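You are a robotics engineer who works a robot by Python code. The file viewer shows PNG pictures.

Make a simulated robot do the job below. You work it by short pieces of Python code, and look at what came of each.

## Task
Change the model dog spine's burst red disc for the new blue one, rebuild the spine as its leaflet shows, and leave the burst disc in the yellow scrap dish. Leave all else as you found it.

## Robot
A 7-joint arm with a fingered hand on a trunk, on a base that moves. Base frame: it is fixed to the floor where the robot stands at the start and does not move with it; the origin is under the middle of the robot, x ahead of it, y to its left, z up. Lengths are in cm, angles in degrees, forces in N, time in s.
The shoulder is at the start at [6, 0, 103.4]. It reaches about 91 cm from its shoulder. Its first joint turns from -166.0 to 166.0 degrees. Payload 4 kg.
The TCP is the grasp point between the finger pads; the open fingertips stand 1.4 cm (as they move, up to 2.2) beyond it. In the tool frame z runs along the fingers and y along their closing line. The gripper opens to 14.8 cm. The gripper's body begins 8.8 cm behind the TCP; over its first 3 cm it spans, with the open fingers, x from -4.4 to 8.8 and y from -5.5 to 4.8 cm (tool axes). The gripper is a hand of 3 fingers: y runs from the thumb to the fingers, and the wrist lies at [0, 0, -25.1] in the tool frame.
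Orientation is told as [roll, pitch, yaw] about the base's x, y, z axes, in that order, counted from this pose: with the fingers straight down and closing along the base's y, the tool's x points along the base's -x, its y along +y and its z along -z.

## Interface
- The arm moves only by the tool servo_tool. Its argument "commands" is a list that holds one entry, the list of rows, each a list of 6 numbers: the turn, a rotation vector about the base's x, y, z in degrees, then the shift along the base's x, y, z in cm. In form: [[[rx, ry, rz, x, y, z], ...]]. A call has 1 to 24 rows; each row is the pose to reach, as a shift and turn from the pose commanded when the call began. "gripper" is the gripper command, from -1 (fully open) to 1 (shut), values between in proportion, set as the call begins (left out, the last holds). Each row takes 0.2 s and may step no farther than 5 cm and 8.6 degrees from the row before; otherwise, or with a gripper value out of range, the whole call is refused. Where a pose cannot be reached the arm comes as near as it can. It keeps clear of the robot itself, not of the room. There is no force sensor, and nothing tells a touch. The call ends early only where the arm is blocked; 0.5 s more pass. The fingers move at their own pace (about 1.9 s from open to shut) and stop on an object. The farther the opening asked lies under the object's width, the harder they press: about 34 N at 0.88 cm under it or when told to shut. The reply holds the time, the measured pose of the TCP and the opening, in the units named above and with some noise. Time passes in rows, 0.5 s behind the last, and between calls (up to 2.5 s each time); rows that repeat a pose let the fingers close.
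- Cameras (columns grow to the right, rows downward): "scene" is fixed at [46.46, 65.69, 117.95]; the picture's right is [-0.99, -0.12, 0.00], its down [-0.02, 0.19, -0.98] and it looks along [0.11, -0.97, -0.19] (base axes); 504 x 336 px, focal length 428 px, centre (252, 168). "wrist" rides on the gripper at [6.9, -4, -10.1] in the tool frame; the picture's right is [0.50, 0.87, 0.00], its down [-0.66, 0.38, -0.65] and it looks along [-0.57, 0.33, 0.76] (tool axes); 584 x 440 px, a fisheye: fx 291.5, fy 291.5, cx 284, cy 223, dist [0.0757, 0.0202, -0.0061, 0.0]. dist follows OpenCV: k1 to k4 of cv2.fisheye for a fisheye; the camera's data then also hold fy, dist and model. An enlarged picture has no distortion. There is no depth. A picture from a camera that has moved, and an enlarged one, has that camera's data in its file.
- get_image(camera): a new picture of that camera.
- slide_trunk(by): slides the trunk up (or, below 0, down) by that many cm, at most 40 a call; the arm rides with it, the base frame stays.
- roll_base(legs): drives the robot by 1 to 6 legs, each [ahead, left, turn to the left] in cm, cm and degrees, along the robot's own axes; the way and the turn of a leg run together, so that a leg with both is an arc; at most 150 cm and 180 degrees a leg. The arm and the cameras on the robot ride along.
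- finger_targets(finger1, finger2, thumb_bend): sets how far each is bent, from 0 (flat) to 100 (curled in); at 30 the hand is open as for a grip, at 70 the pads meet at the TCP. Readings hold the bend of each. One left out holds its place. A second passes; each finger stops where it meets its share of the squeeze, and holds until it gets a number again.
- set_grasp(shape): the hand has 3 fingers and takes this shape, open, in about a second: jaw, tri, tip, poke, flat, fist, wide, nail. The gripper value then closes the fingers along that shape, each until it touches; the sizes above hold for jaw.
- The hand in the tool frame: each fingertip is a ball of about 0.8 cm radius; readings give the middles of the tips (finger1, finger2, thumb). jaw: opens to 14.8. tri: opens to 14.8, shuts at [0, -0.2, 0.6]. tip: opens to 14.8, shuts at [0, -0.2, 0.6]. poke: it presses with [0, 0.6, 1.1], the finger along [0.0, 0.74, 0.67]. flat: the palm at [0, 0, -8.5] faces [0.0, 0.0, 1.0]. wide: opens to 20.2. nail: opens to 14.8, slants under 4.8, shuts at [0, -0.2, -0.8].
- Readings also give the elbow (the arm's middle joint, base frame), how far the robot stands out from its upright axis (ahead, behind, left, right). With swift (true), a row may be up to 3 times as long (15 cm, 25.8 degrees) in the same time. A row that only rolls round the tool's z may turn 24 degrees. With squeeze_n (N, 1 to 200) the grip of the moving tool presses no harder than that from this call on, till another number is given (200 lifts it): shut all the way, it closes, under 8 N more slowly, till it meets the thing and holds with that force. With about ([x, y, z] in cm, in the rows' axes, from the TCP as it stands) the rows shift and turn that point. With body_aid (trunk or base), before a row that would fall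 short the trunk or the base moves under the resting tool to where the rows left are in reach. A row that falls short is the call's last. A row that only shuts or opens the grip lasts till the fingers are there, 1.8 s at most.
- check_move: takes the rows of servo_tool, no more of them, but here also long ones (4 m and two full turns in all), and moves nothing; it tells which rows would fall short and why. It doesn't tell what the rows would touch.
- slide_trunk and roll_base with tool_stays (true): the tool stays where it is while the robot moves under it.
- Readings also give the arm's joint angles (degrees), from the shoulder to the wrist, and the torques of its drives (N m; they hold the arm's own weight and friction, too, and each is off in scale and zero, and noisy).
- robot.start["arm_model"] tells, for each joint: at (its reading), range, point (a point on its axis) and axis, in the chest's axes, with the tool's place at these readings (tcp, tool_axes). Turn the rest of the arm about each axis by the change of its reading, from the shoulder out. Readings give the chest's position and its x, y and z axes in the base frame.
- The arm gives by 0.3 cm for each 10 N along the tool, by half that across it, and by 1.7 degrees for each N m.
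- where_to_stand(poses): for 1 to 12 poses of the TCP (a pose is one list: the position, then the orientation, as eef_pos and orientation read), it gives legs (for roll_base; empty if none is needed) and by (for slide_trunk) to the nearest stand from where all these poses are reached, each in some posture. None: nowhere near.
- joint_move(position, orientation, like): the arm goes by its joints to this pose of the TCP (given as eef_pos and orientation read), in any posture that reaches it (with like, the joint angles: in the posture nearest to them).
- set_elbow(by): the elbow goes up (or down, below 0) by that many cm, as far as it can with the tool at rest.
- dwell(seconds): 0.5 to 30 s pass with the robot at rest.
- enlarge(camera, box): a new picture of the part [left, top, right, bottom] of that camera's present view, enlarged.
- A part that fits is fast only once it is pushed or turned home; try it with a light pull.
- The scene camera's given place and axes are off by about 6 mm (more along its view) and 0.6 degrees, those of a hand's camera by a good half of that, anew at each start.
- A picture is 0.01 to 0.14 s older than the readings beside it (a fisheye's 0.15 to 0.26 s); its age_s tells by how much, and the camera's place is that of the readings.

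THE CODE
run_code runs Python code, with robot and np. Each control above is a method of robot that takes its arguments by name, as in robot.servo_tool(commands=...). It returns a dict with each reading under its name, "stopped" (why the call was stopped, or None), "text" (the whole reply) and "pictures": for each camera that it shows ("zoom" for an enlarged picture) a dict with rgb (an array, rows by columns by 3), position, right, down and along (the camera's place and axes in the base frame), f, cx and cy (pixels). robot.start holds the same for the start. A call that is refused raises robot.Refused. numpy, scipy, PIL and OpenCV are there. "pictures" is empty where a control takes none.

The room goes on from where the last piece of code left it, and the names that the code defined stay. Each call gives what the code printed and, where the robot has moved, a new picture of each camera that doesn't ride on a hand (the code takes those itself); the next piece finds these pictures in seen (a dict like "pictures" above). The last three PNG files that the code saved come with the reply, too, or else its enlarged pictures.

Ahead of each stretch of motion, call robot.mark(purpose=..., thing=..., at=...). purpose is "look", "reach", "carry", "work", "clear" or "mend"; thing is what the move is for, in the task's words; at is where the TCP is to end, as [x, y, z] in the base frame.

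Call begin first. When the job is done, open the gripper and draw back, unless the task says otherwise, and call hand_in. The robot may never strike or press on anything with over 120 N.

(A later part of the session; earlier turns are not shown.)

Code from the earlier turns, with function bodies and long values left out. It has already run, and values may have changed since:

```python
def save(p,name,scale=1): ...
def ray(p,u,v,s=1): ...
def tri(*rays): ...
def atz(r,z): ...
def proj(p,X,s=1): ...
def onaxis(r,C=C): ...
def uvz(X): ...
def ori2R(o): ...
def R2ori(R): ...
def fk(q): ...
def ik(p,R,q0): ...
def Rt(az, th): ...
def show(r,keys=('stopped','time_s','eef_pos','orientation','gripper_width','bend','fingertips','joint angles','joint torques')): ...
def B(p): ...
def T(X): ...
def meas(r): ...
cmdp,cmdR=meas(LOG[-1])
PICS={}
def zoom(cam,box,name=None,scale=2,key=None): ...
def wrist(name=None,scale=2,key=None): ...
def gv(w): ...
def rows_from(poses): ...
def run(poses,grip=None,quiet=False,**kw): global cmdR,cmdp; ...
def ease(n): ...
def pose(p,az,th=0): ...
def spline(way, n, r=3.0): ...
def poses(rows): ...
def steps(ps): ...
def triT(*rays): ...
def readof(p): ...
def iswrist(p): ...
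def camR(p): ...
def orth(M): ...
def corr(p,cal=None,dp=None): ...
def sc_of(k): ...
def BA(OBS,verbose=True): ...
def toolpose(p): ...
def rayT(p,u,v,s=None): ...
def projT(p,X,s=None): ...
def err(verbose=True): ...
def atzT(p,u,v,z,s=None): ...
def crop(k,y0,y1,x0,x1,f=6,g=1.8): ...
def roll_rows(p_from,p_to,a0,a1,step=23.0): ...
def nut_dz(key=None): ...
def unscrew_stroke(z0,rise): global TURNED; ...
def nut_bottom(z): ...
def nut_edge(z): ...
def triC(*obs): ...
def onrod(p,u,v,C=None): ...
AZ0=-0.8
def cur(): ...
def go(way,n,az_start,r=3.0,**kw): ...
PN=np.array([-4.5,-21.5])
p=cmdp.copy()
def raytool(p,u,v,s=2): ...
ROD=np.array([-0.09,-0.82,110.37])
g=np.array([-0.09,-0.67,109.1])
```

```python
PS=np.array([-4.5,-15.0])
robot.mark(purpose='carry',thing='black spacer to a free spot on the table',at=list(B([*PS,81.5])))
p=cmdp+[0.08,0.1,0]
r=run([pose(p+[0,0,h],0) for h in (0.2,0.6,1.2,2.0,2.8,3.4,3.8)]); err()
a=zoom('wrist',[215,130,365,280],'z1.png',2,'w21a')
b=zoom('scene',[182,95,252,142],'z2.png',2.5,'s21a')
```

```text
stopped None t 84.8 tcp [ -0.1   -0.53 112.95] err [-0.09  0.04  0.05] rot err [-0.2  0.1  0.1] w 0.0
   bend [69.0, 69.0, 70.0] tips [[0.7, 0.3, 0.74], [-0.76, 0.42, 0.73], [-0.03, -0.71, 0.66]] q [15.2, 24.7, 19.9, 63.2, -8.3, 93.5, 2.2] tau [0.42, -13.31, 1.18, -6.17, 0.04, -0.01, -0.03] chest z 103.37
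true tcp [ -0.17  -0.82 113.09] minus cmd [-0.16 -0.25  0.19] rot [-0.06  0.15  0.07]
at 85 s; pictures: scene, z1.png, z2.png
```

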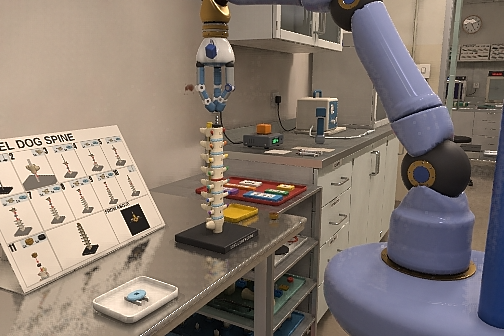

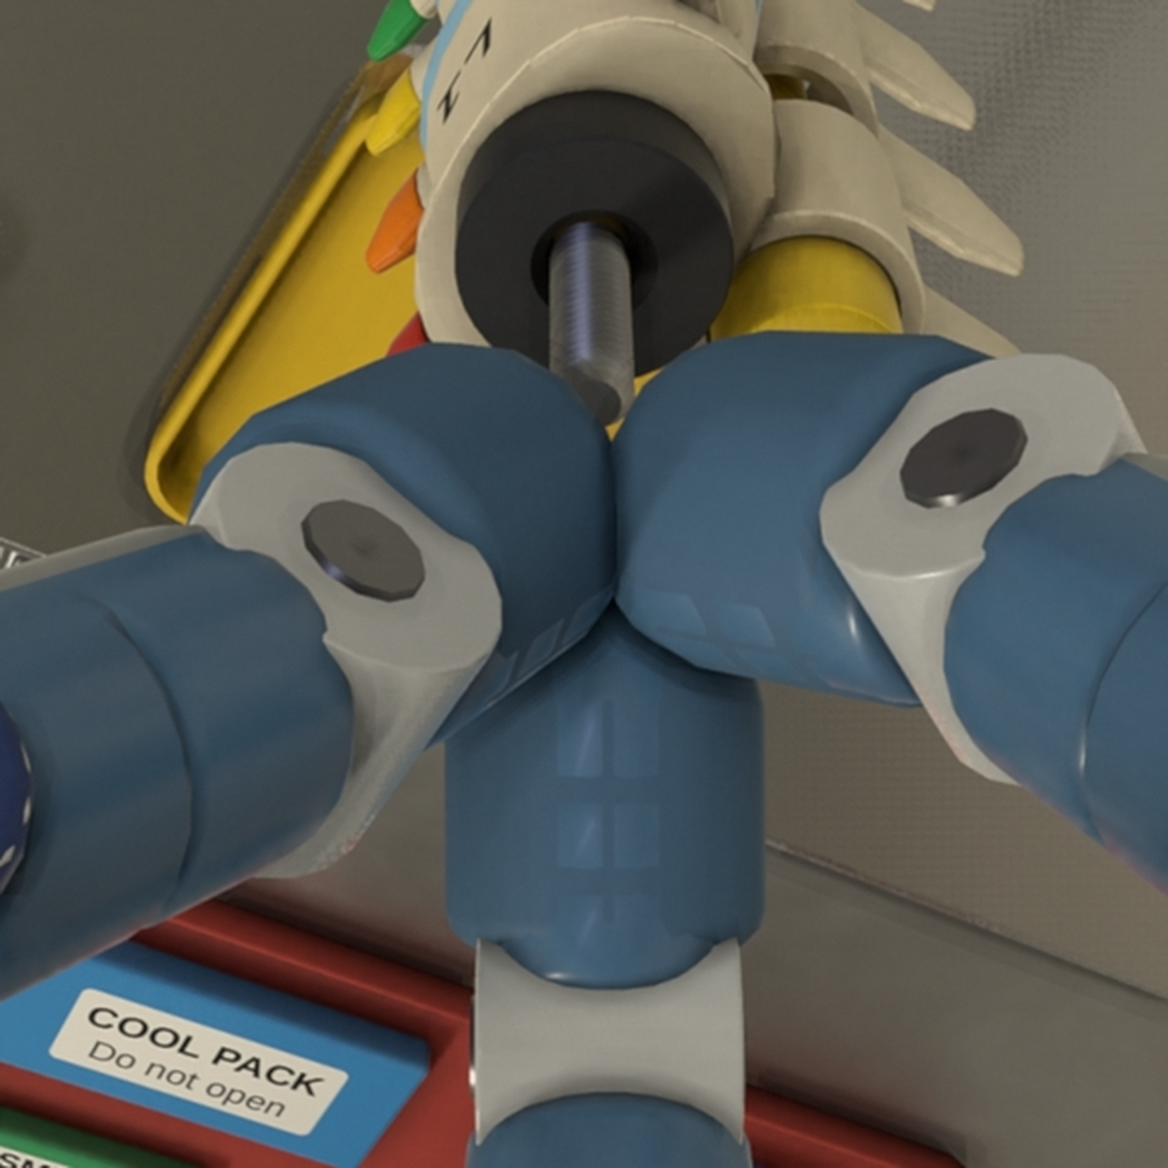

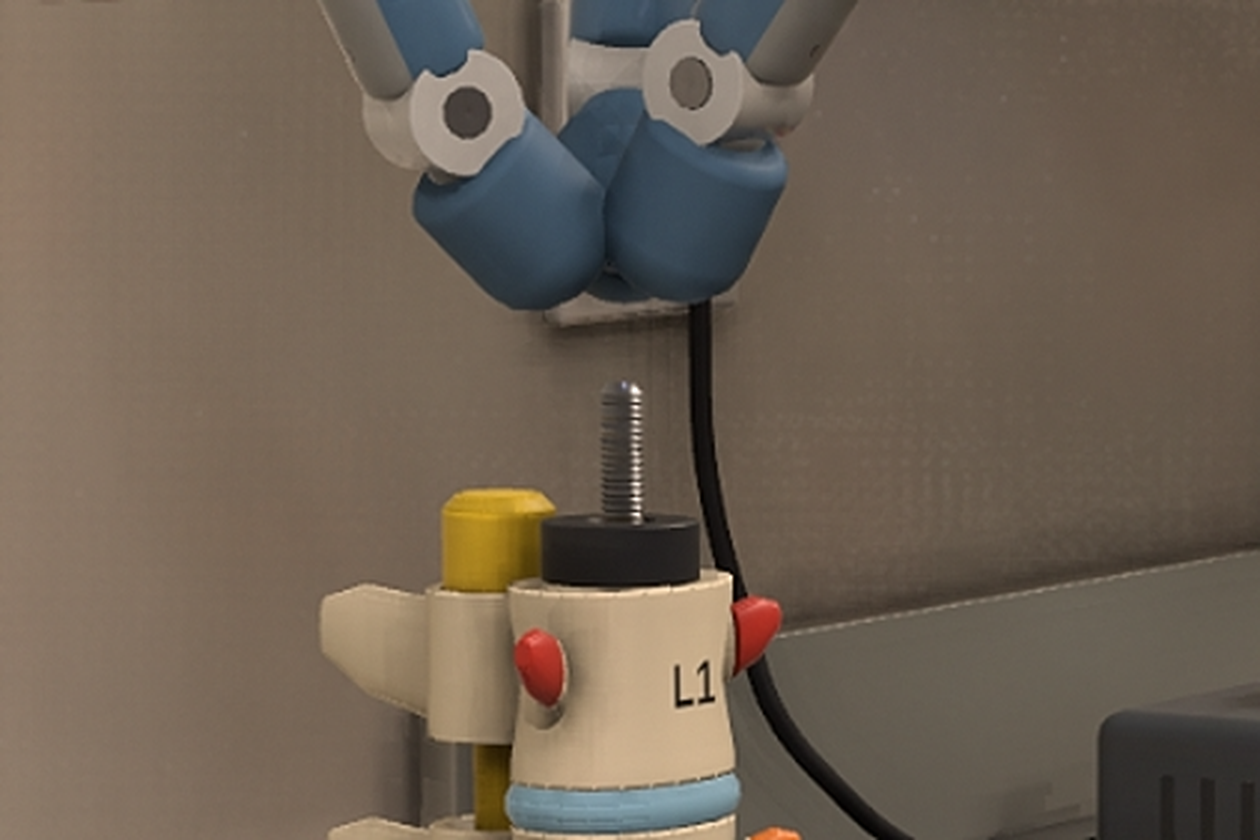

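```python
tp,_=toolpose(PICS['w21a']); print(atzT(PICS['w21a'],592,397,110.37)-tp, atzT(PICS['w21a'],594,262,108.63)-tp)
robot.mark(purpose='mend',thing='black spacer: grip anew, lower',at=list(B([ROD[0],ROD[1],109.0])))
g=np.array([0.1,-0.56,108.85])
r=run([pose([g[0],g[1],z],0) for z in (112.8,112.3,111.4,110.4,109.6,109.1,108.85)],grip=gv(2.7)); err()
b=zoom('scene',[182,100,252,147],'z3.png',2.5,'s22a')
a=zoom('wrist',[215,130,365,280],'z1.png',2,'w22a')
```

```text
[-0.09  0.04 -2.72] [-0.09  0.12 -4.46]
stopped None t 86.6 tcp [ -0.07  -0.56 108.88] err [-0.17 -0.    0.03] rot err [-0.2  0.1  0.1] w 2.65
   bend [63.0, 63.0, 63.0] tips [[1.77, 1.05, 0.6], [-1.93, 1.15, 0.61], [0.01, -2.14, 0.58]] q [17.5, 24.3, 22.3, 71.4, -9.1, 86.1, 3.2] tau [0.28, -14.02, 1.39, -6.36, 0.06, -0.09, -0.01] chest z 103.33
true tcp [ -0.02  -0.78 109.01] minus cmd [-0.12 -0.22  0.16] rot [-0.21  0.11  0.05]
at 87 s; pictures: scene, z3.png, z1.png
```

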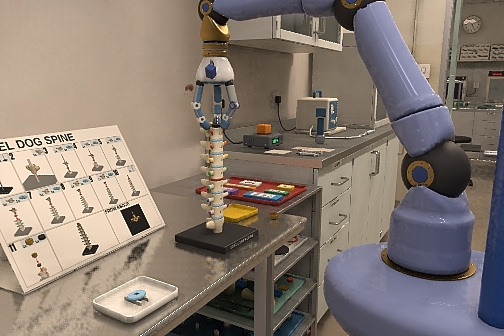

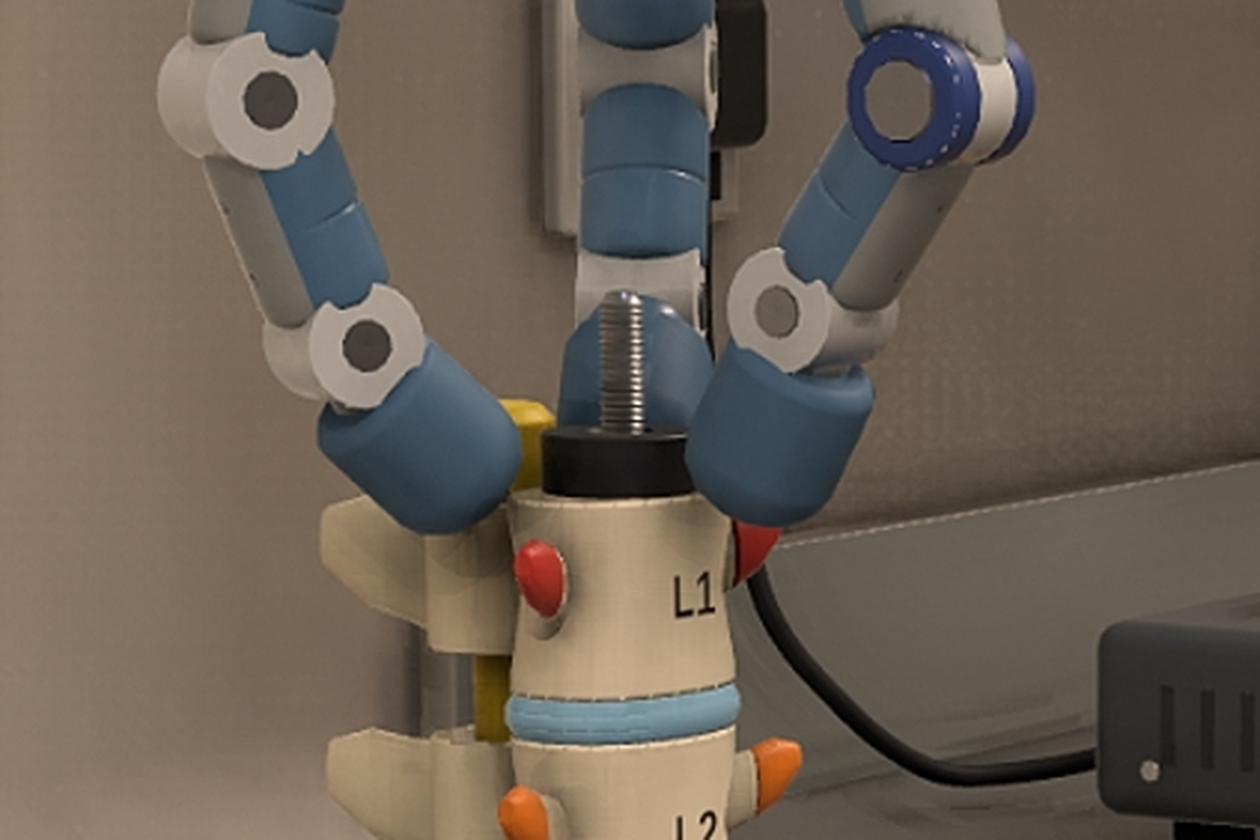

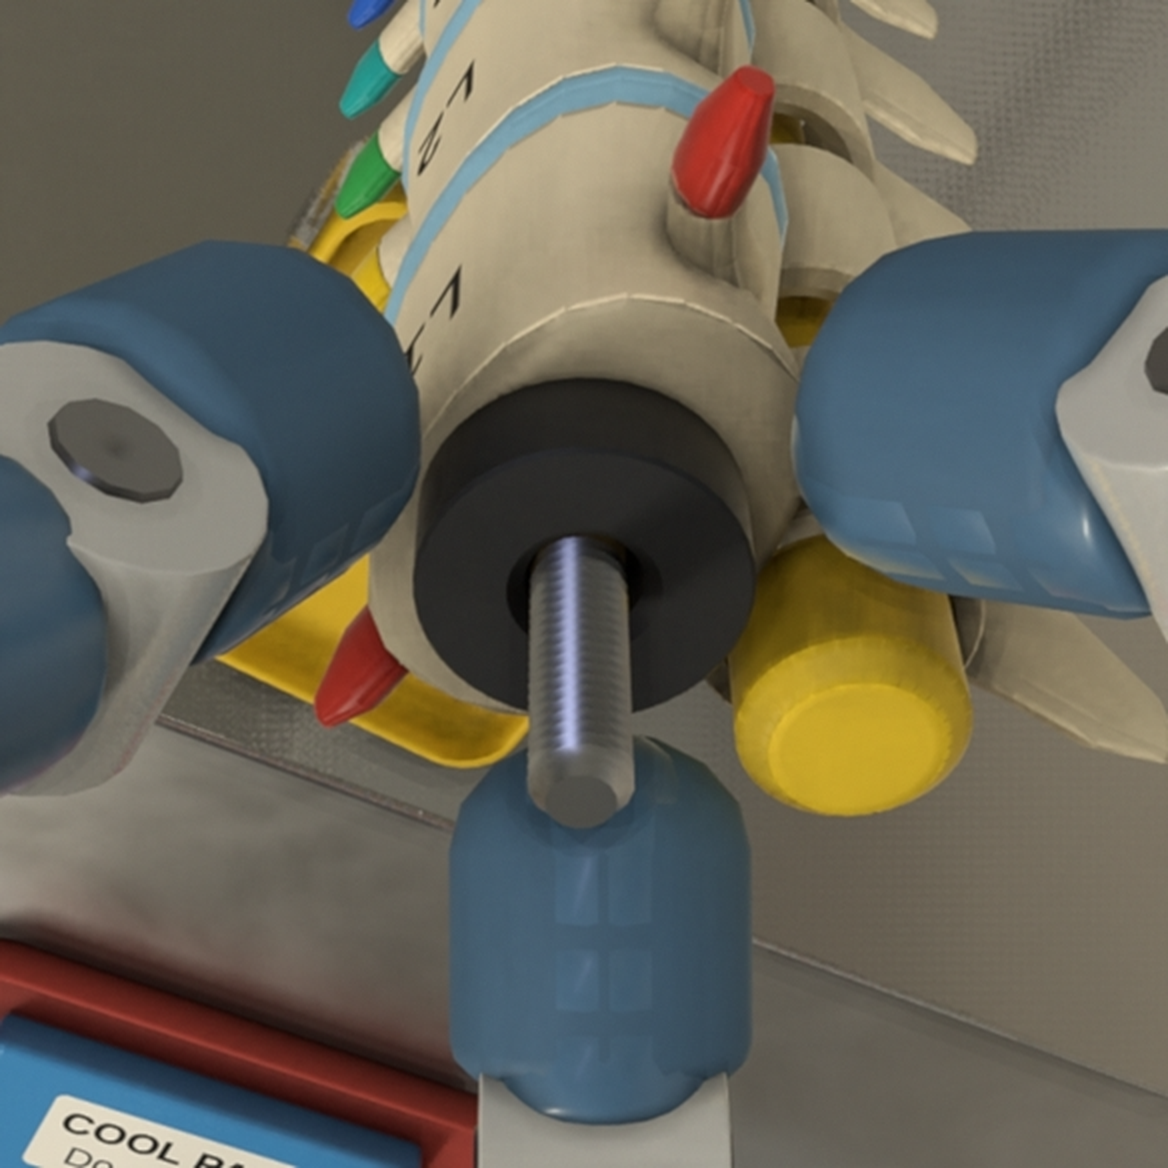

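```python
g=cmdp+[-0.1,0,0]
r=run([pose(g,0)]*4,grip=1,squeeze_n=6); err()
b=zoom('scene',[182,100,252,147],'z3.png',2.5,'s23a')
a=zoom('wrist',[215,130,365,280],'z1.png',2,'w23a')
```

```text
stopped None t 88.1 tcp [ -0.15  -0.62 109.02] err [-0.15 -0.06  0.17] rot err [-0.3 -0.   0.1] w 1.7
   bend [66.0, 65.0, 65.0] tips [[1.37, 0.83, 0.63], [-1.51, 0.88, 0.61], [0.01, -1.46, 0.62]] q [17.6, 24.0, 22.3, 71.5, -9.1, 86.0, 3.2] tau [0.51, -12.61, 1.18, -5.36, 0.08, 0.63, -0.04] chest z 103.33
true tcp [  0.03  -0.75 109.1 ] minus cmd [ 0.03 -0.19  0.25] rot [-0.14 -0.11  0.05]
at 88 s; pictures: scene, z3.png, z1.png
```

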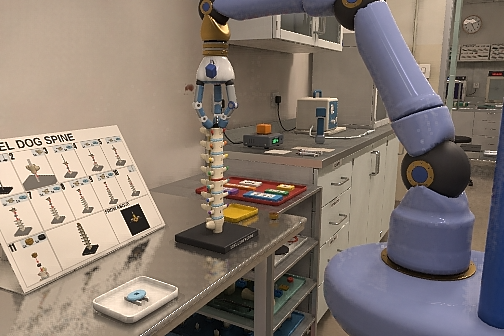

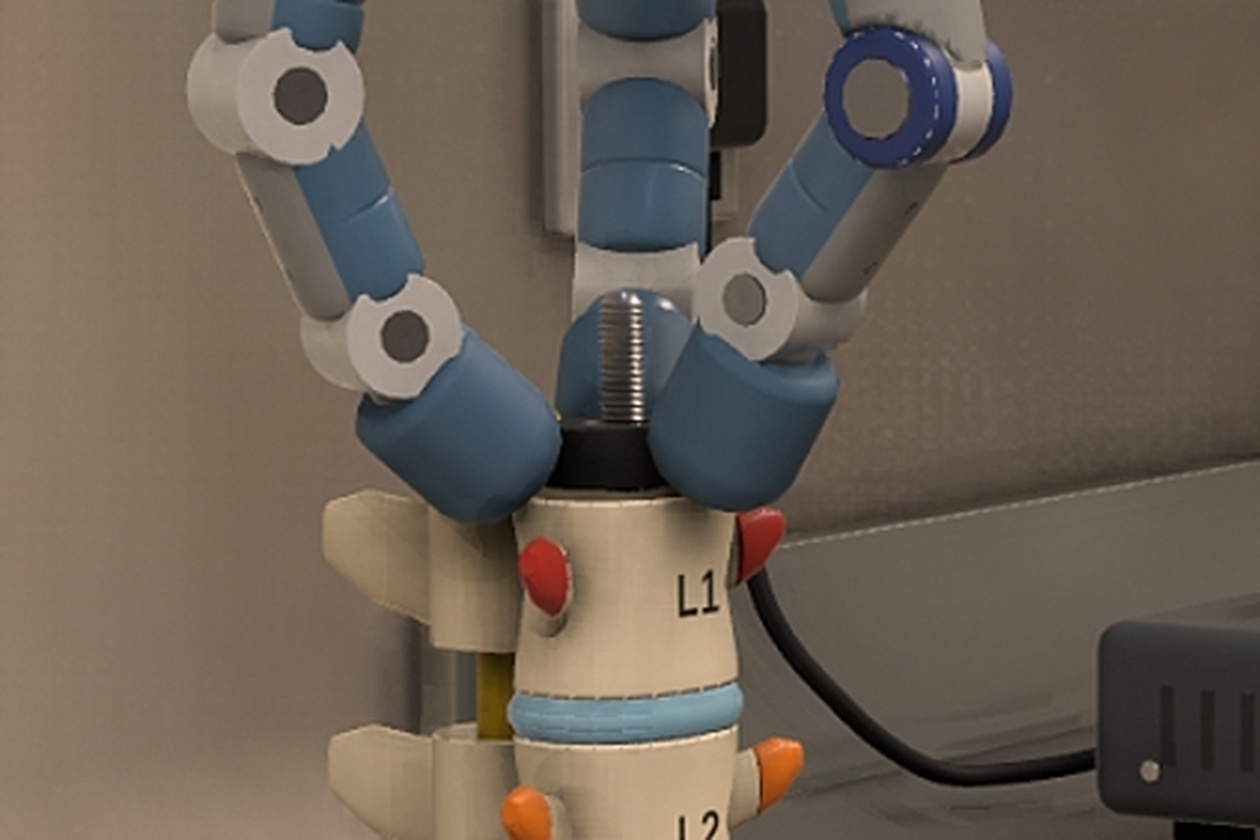

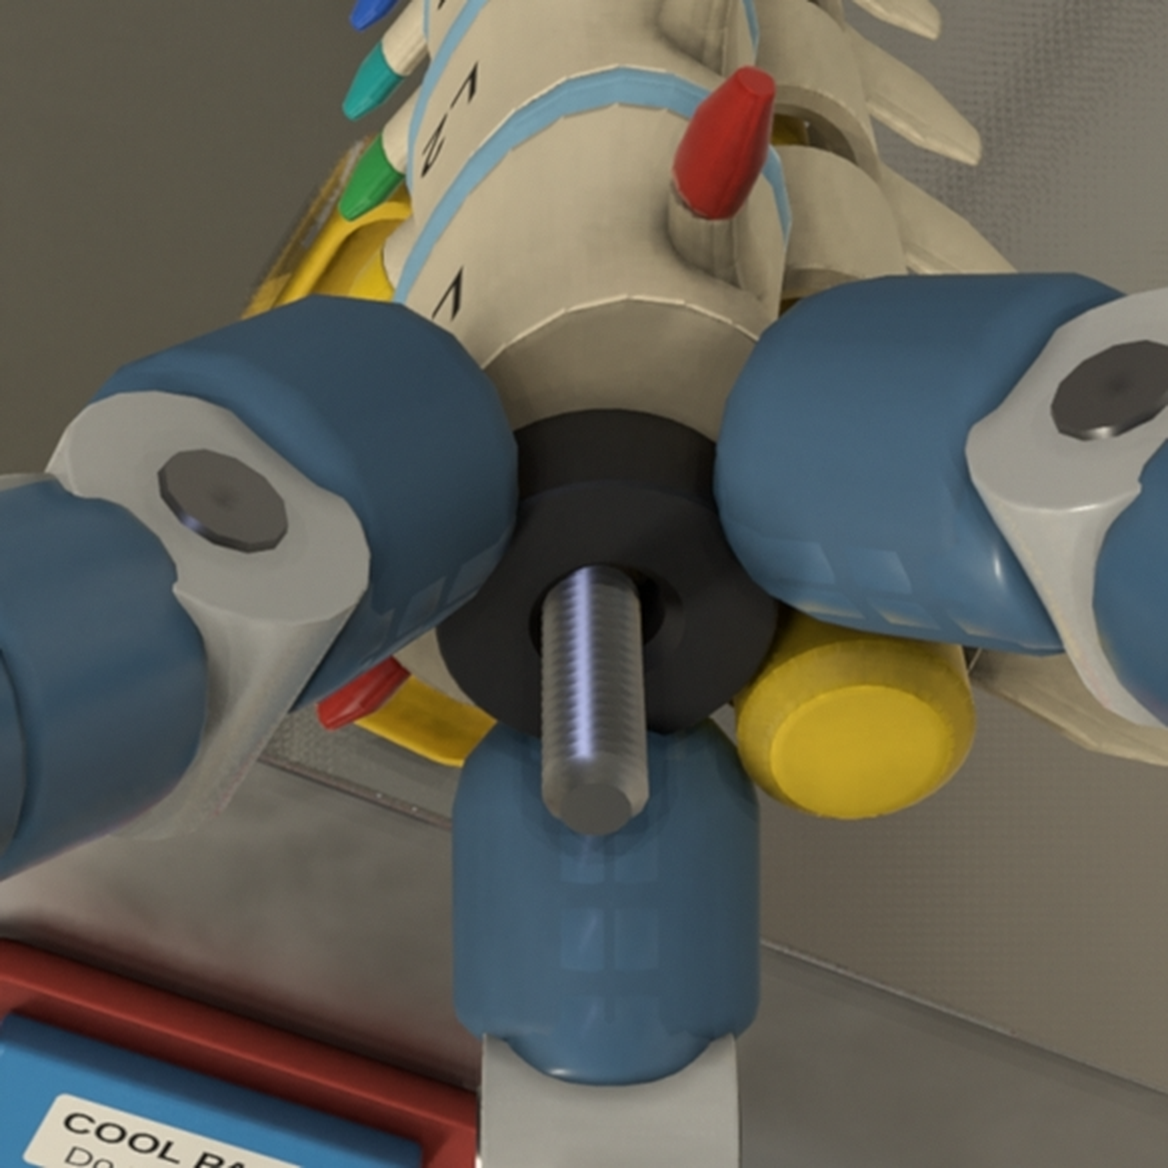

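```python
robot.mark(purpose='carry',thing='black spacer to a free spot on the table',at=list(B([*PS,81.4])))
p=cmdp.copy()
r=run([pose(p+[0,0,h],0) for h in (0.3,0.7,1.3,2.1,2.9,3.5,3.9)]); err()
a=zoom('wrist',[215,130,365,280],'z1.png',2,'w24a')
b=zoom('scene',[182,95,252,142],'z2.png',2.5,'s24a')
```

```text
stopped None t 89.8 tcp [ -0.18  -0.55 112.93] err [-0.18  0.01  0.18] rot err [-0.2 -0.   0.1] w 1.65
   bend [67.0, 65.0, 65.0] tips [[1.23, 0.7, 0.48], [-1.5, 0.78, 0.63], [0.01, -1.46, 0.62]] q [16.5, 24.7, 22.2, 63.5, -9.2, 93.4, 2.9] tau [0.25, -13.18, 1.24, -6.42, 0.04, 0.04, -0.03] chest z 103.33
true tcp [ -0.24  -0.65 113.03] minus cmd [-0.24 -0.09  0.28] rot [-0.13  0.09  0.1 ]
at 90 s; pictures: scene, z1.png, z2.png
```

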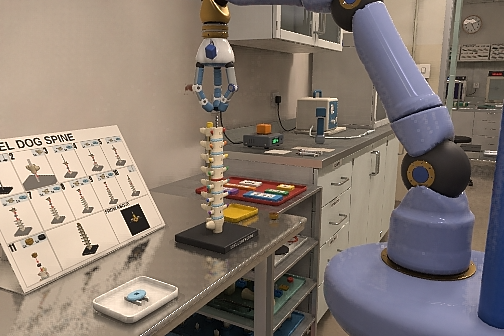

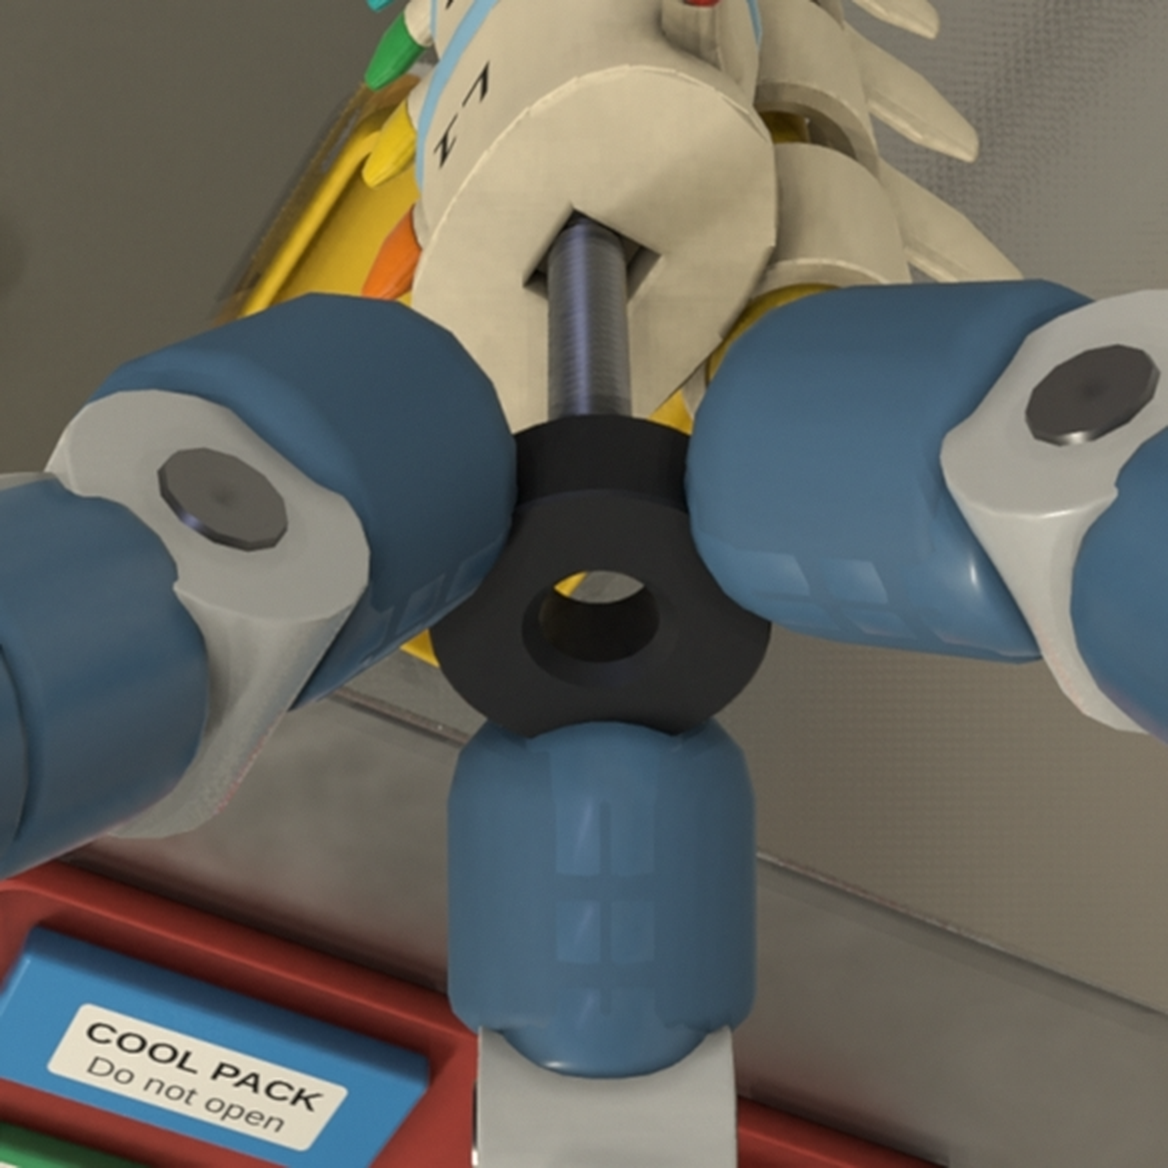

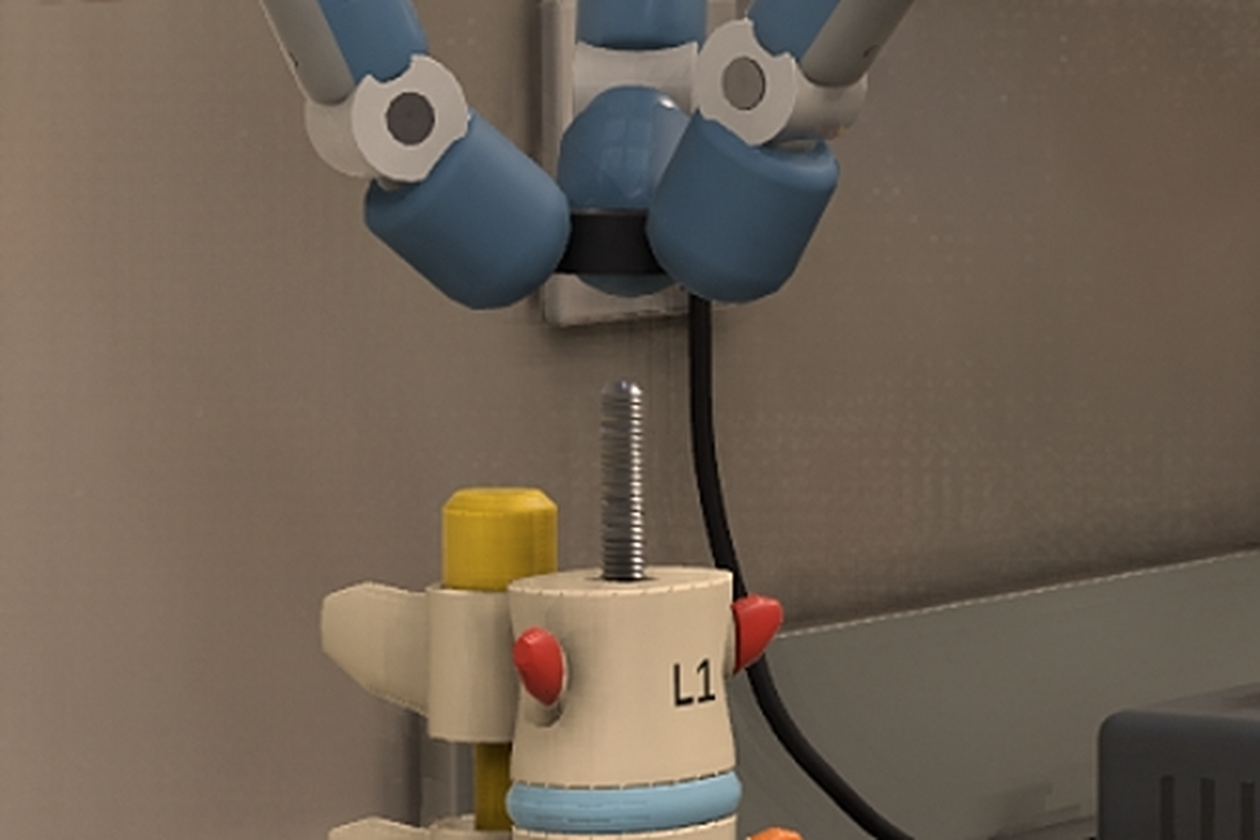

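```python
r=go([[-0.5,-2,114.5,0,0],[-4,-14,112,0,0],[*PS,98,0,0],[*PS,82.1,0,0]],19,0,r=[1.5,5,6]); e,_=err()
p=cmdp.copy(); zt=81.45-e[2]
r=run([pose([*p[:2],z],0) for z in (zt+0.3,zt+0.1,zt)]); err()
a=zoom('wrist',[215,130,365,280],'z1.png',2,'w25a')
b=zoom('scene',[240,200,296,237],'z2.png',2.5,'s25a')
```

```text
steps (np.float64(3.08), 0)
stopped None t 94.2 tcp [ -4.6  -15.01  82.35] err [-0.1  -0.01  0.25] rot err [-0.2  0.1  0.1] w 1.67
   bend [67.0, 66.0, 66.0] tips [[1.23, 0.7, 0.48], [-1.52, 0.69, 0.48], [-0.07, -1.6, 0.68]] q [31.4, 36.9, 14.2, 100.6, -12.5, 44.1, -11.3] tau [0.35, -15.06, 1.31, -5.26, 0.03, -0.06, 0.0] chest z 103.35
true tcp [ -4.51 -15.22  82.37] minus cmd [-0.01 -0.22  0.27] rot [-0.19  0.19  0.12]
stopped None t 95.0 tcp [ -4.54 -15.08  81.45] err [-0.04 -0.08  0.27] rot err [-0.2  0.1  0.1] w 1.67
   bend [67.0, 66.0, 66.0] tips [[1.23, 0.7, 0.48], [-1.52, 0.69, 0.48], [-0.07, -1.6, 0.68]] q [31.2, 37.8, 14.0, 100.7, -12.7, 43.1, -11.1] tau [0.08, -14.43, 1.08, -4.83, 0.01, -0.13, 0.01] chest z 103.35
true tcp [ -4.53 -15.16  81.59] minus cmd [-0.03 -0.16  0.41] rot [-0.14  0.01  0.03]
at 95 s; pictures: scene, z1.png, z2.png
```

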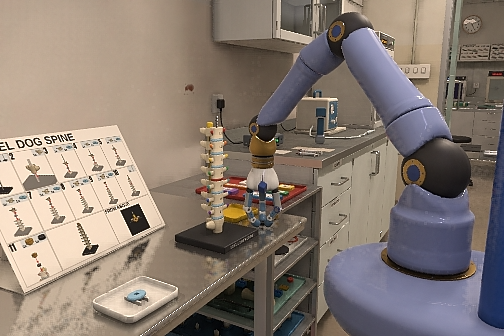

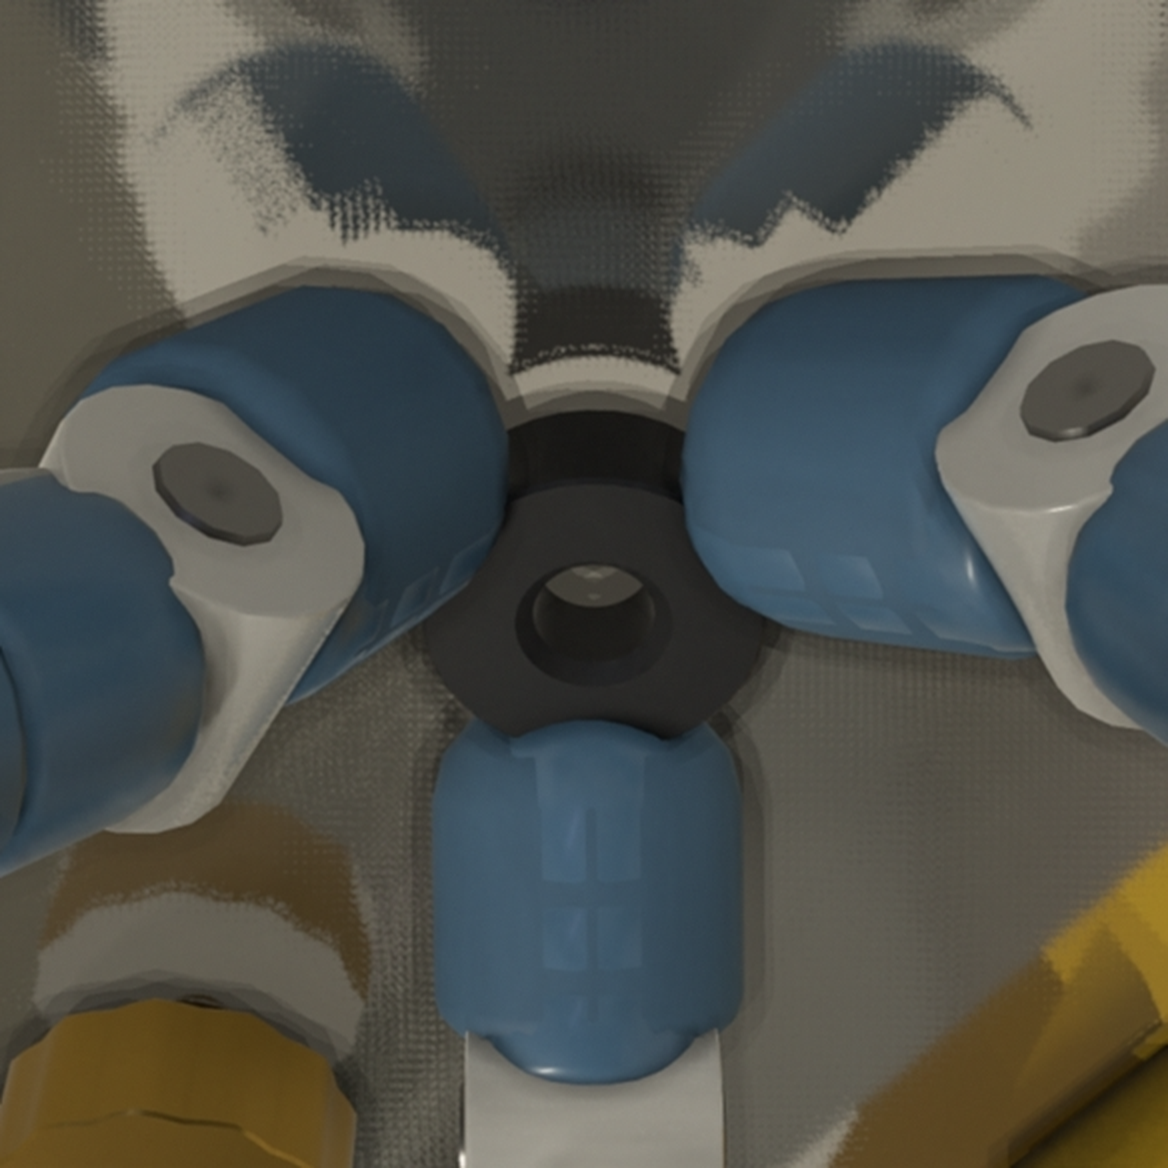

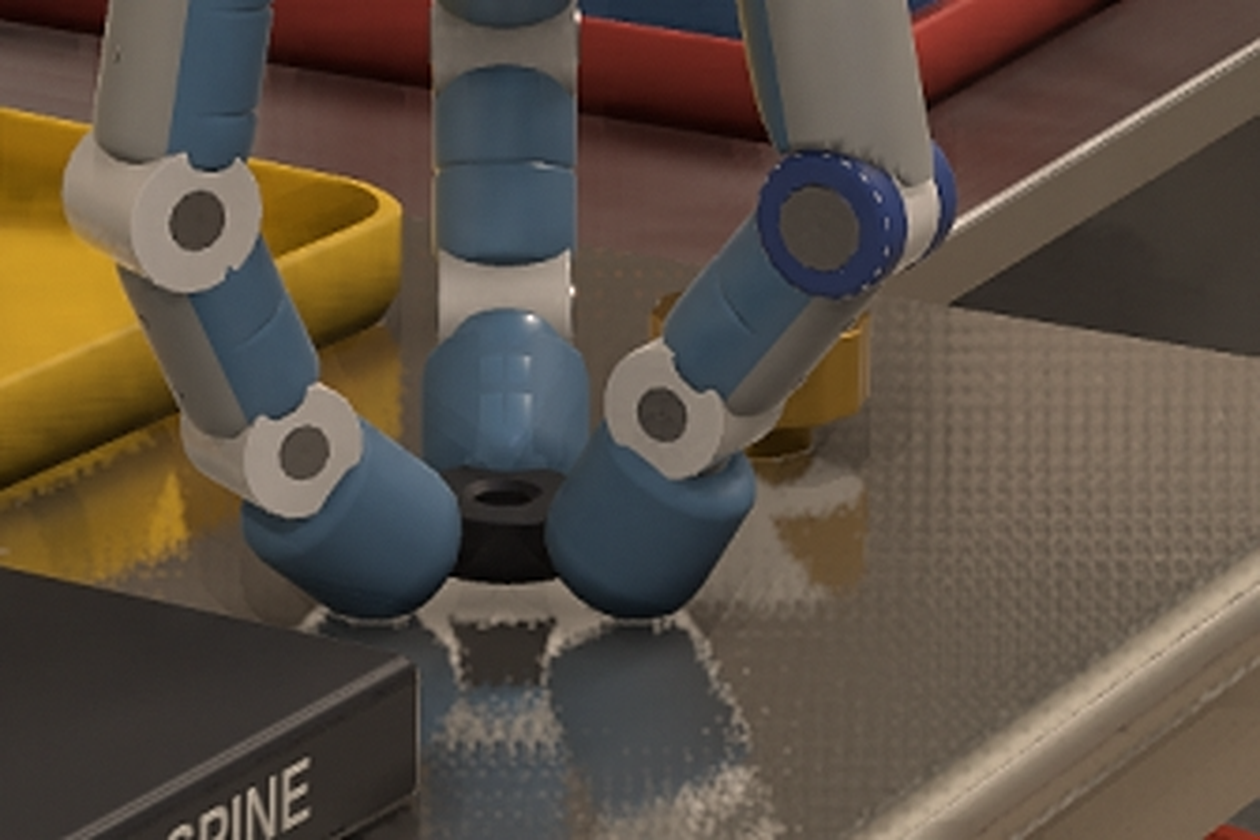

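```python
p=cmdp.copy()
r=run([pose(p-[0,0,h],0) for h in (0.15,0.25)]); err()
b=zoom('scene',[240,200,296,237],'z2.png',2.5,'s26a')
SP_CMD=cmdp.copy()
robot.mark(purpose='clear',thing='black spacer',at=list(B([*PS,86])))
r=run([pose(p-[0,0,0.2],0)]*3+[pose(p+[0,0,h],0) for h in (0.6,2.2,4.5)],grip=gv(3.6)); err()
a=zoom('wrist',[215,90,365,240],'z1.png',2,'w27a')
```

```text
stopped None t 95.6 tcp [ -4.59 -15.08  81.4 ] err [-0.09 -0.08  0.47] rot err [-0.2  0.2  0.1] w 1.7
   bend [67.0, 66.0, 65.0] tips [[1.23, 0.7, 0.48], [-1.49, 0.73, 0.52], [-0.03, -1.52, 0.65]] q [31.1, 38.0, 13.9, 100.6, -12.8, 43.1, -11.1] tau [0.02, -11.45, 0.79, -3.51, -0.02, -0.51, 0.0] chest z 103.36
true tcp [ -4.56 -15.16  81.54] minus cmd [-0.06 -0.16  0.61] rot [-0.16  0.09  0.02]
stopped None t 98.1 tcp [ -4.56 -15.16  85.99] err [-0.06 -0.16  0.31] rot err [-0.3  0.1  0.1] w 3.65
   bend [61.0, 61.0, 61.0] tips [[2.18, 1.38, 0.45], [-2.25, 1.19, 0.55], [-0.06, -2.56, 0.64]] q [32.1, 32.9, 15.0, 99.7, -11.0, 48.8, -12.5] tau [0.85, -14.38, 1.39, -5.69, 0.11, 0.07, -0.07] chest z 103.35
true tcp [ -4.55 -15.3   86.07] minus cmd [-0.05 -0.3   0.39] rot [-0.18  0.07  0.13]
at 98 s; pictures: scene, z2.png, z1.png
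```

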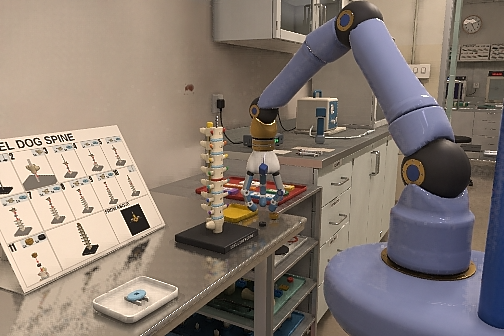

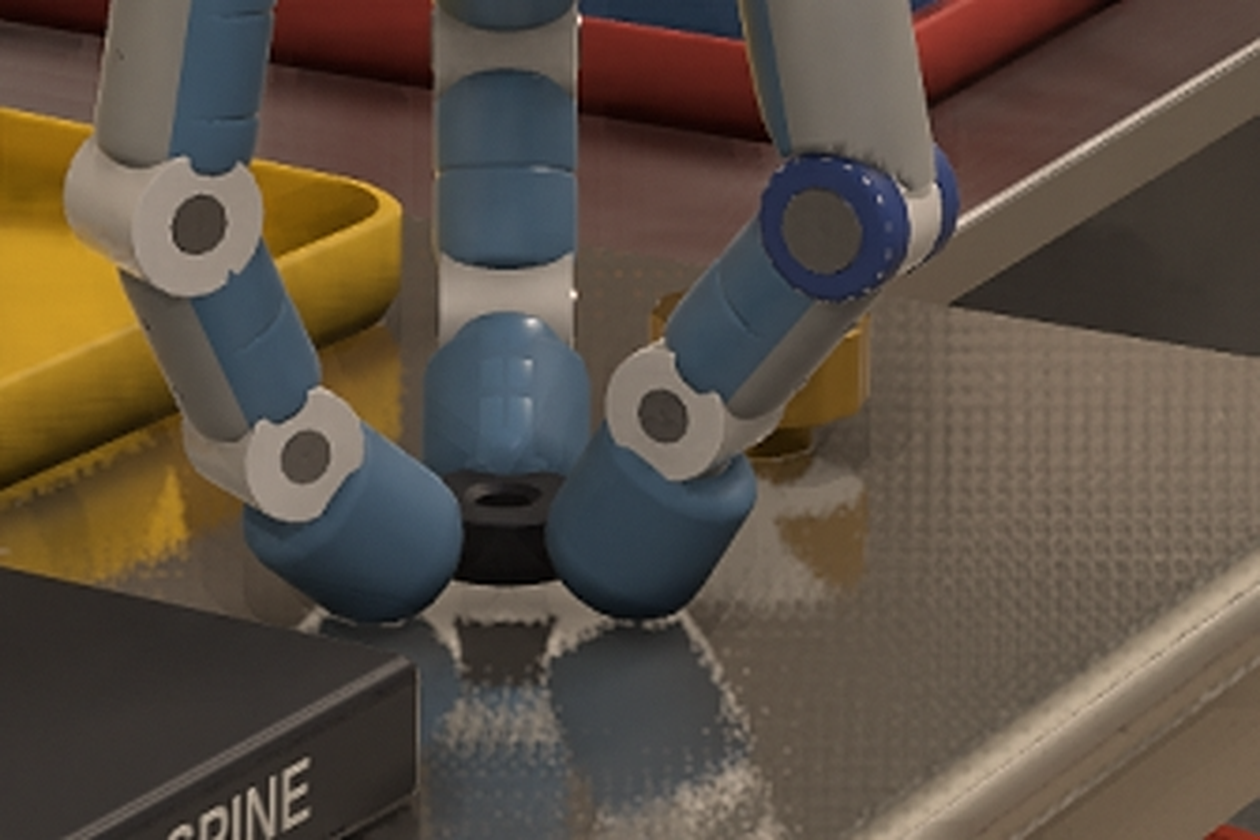

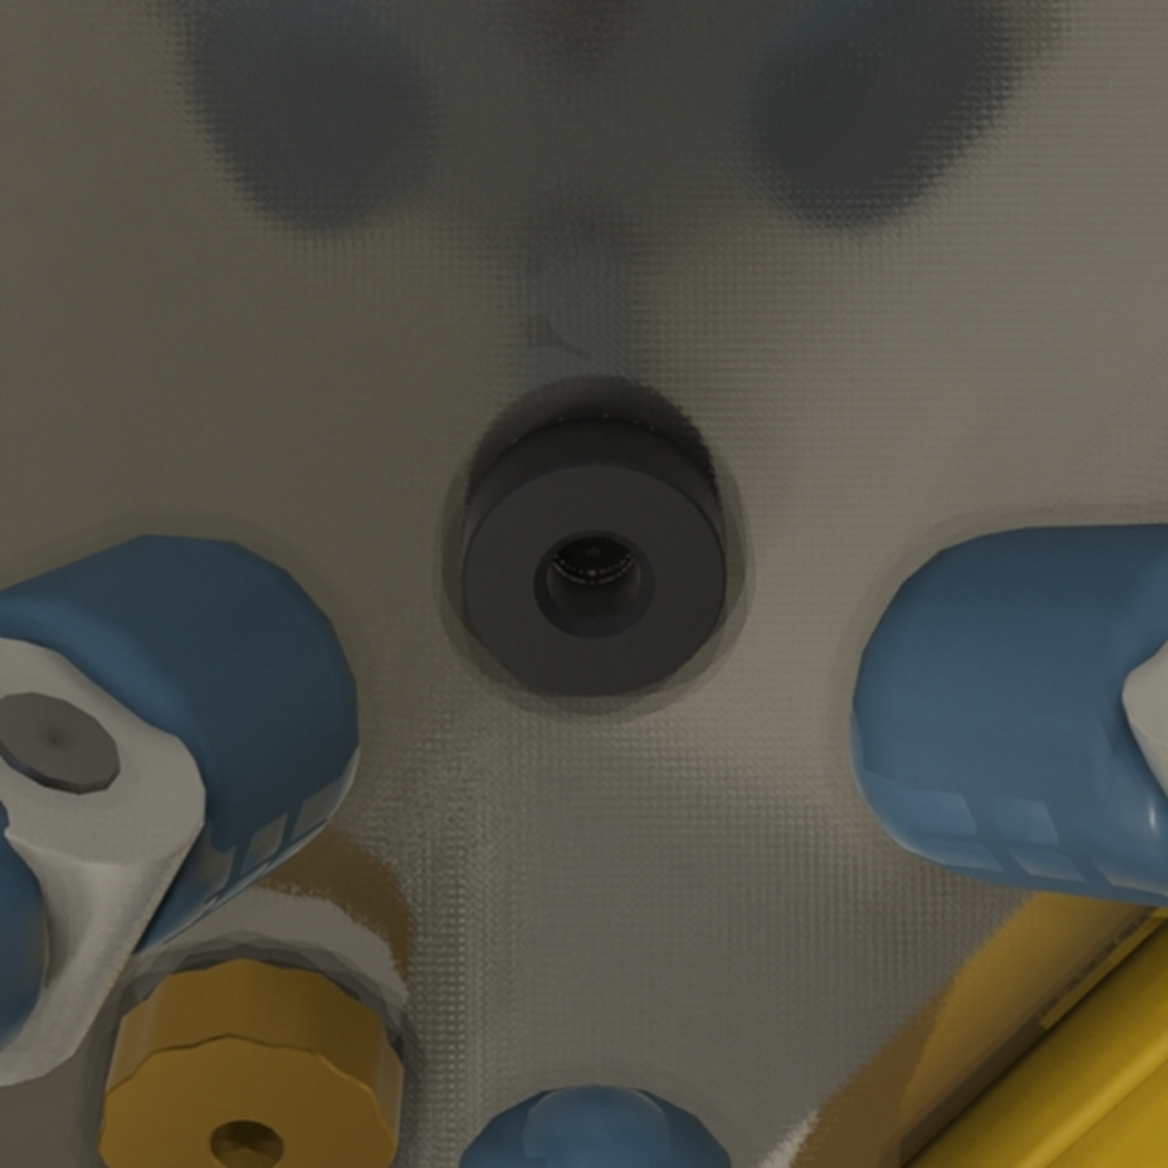

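```python
print('spacer',atzT(PICS['w27a'],594,584,80.9))
SPACER=atzT(PICS['w27a'],594,584,80.9)
def tcp_for(point,az,th,off): return np.array(point,float)-Rt(az,th)@np.array(off,float)
HEAD=np.array([2.0,-0.85,108.5]); TH=50
g=tcp_for(HEAD,AZ0,TH,[0,0.85,0.6]); print(g)
robot.mark(purpose='reach',thing='yellow spinal cord, by its head',at=list(B(g)))
ps=poses(spline([[*cmdp,0,0],[-7,-16,98,0,12],[-7,-12,114,0,35],[g[0]-1.5,g[1],114.5,AZ0,TH],[g[0],g[1],g[2]+2.5,AZ0,TH]],22,r=[5,6,3]))
print(steps(ps)); print(robot.check_move(commands=[rows_from(ps)])['text'])
r=run(ps,grip=-1); e,_=err()
a=zoom('wrist',[200,60,400,260],'z1.png',2,'w28a')
b=zoom('scene',[165,60,300,170],'z2.png',2.5,'s28a')
```

```text
spacer [ -4.43 -15.49  80.9 ]
[  0.99  -0.84 108.23]
(np.float64(2.61), np.float64(3.91))
every row is in reach
fingertips at the last pose, as now bent (base frame): [[69.0, -33.6, 111.5], [67.1, -37.6, 111.4], [65.9, -34.5, 108.5]]
stopped None t 102.9 tcp [  0.83  -0.75 110.92] err [-0.16  0.09  0.19] rot err [-0.1  0.1 -0.1] w 14.68
   bend [30.0, 30.0, 29.0] tips [[7.06, 4.1, 0.55], [-7.13, 4.13, 0.52], [0.0, -8.23, 0.6]] q [41.1, -7.9, 33.5, 121.1, 28.9, 17.5, -29.2] tau [0.55, -5.69, -0.43, -6.86, 0.25, -0.72, -0.03] chest z 103.35
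true tcp [  0.87  -0.99 111.07] minus cmd [-0.12 -0.16  0.34] rot [-0.17  0.1   0.04]
at 103 s; pictures: scene, z1.png, z2.png
```

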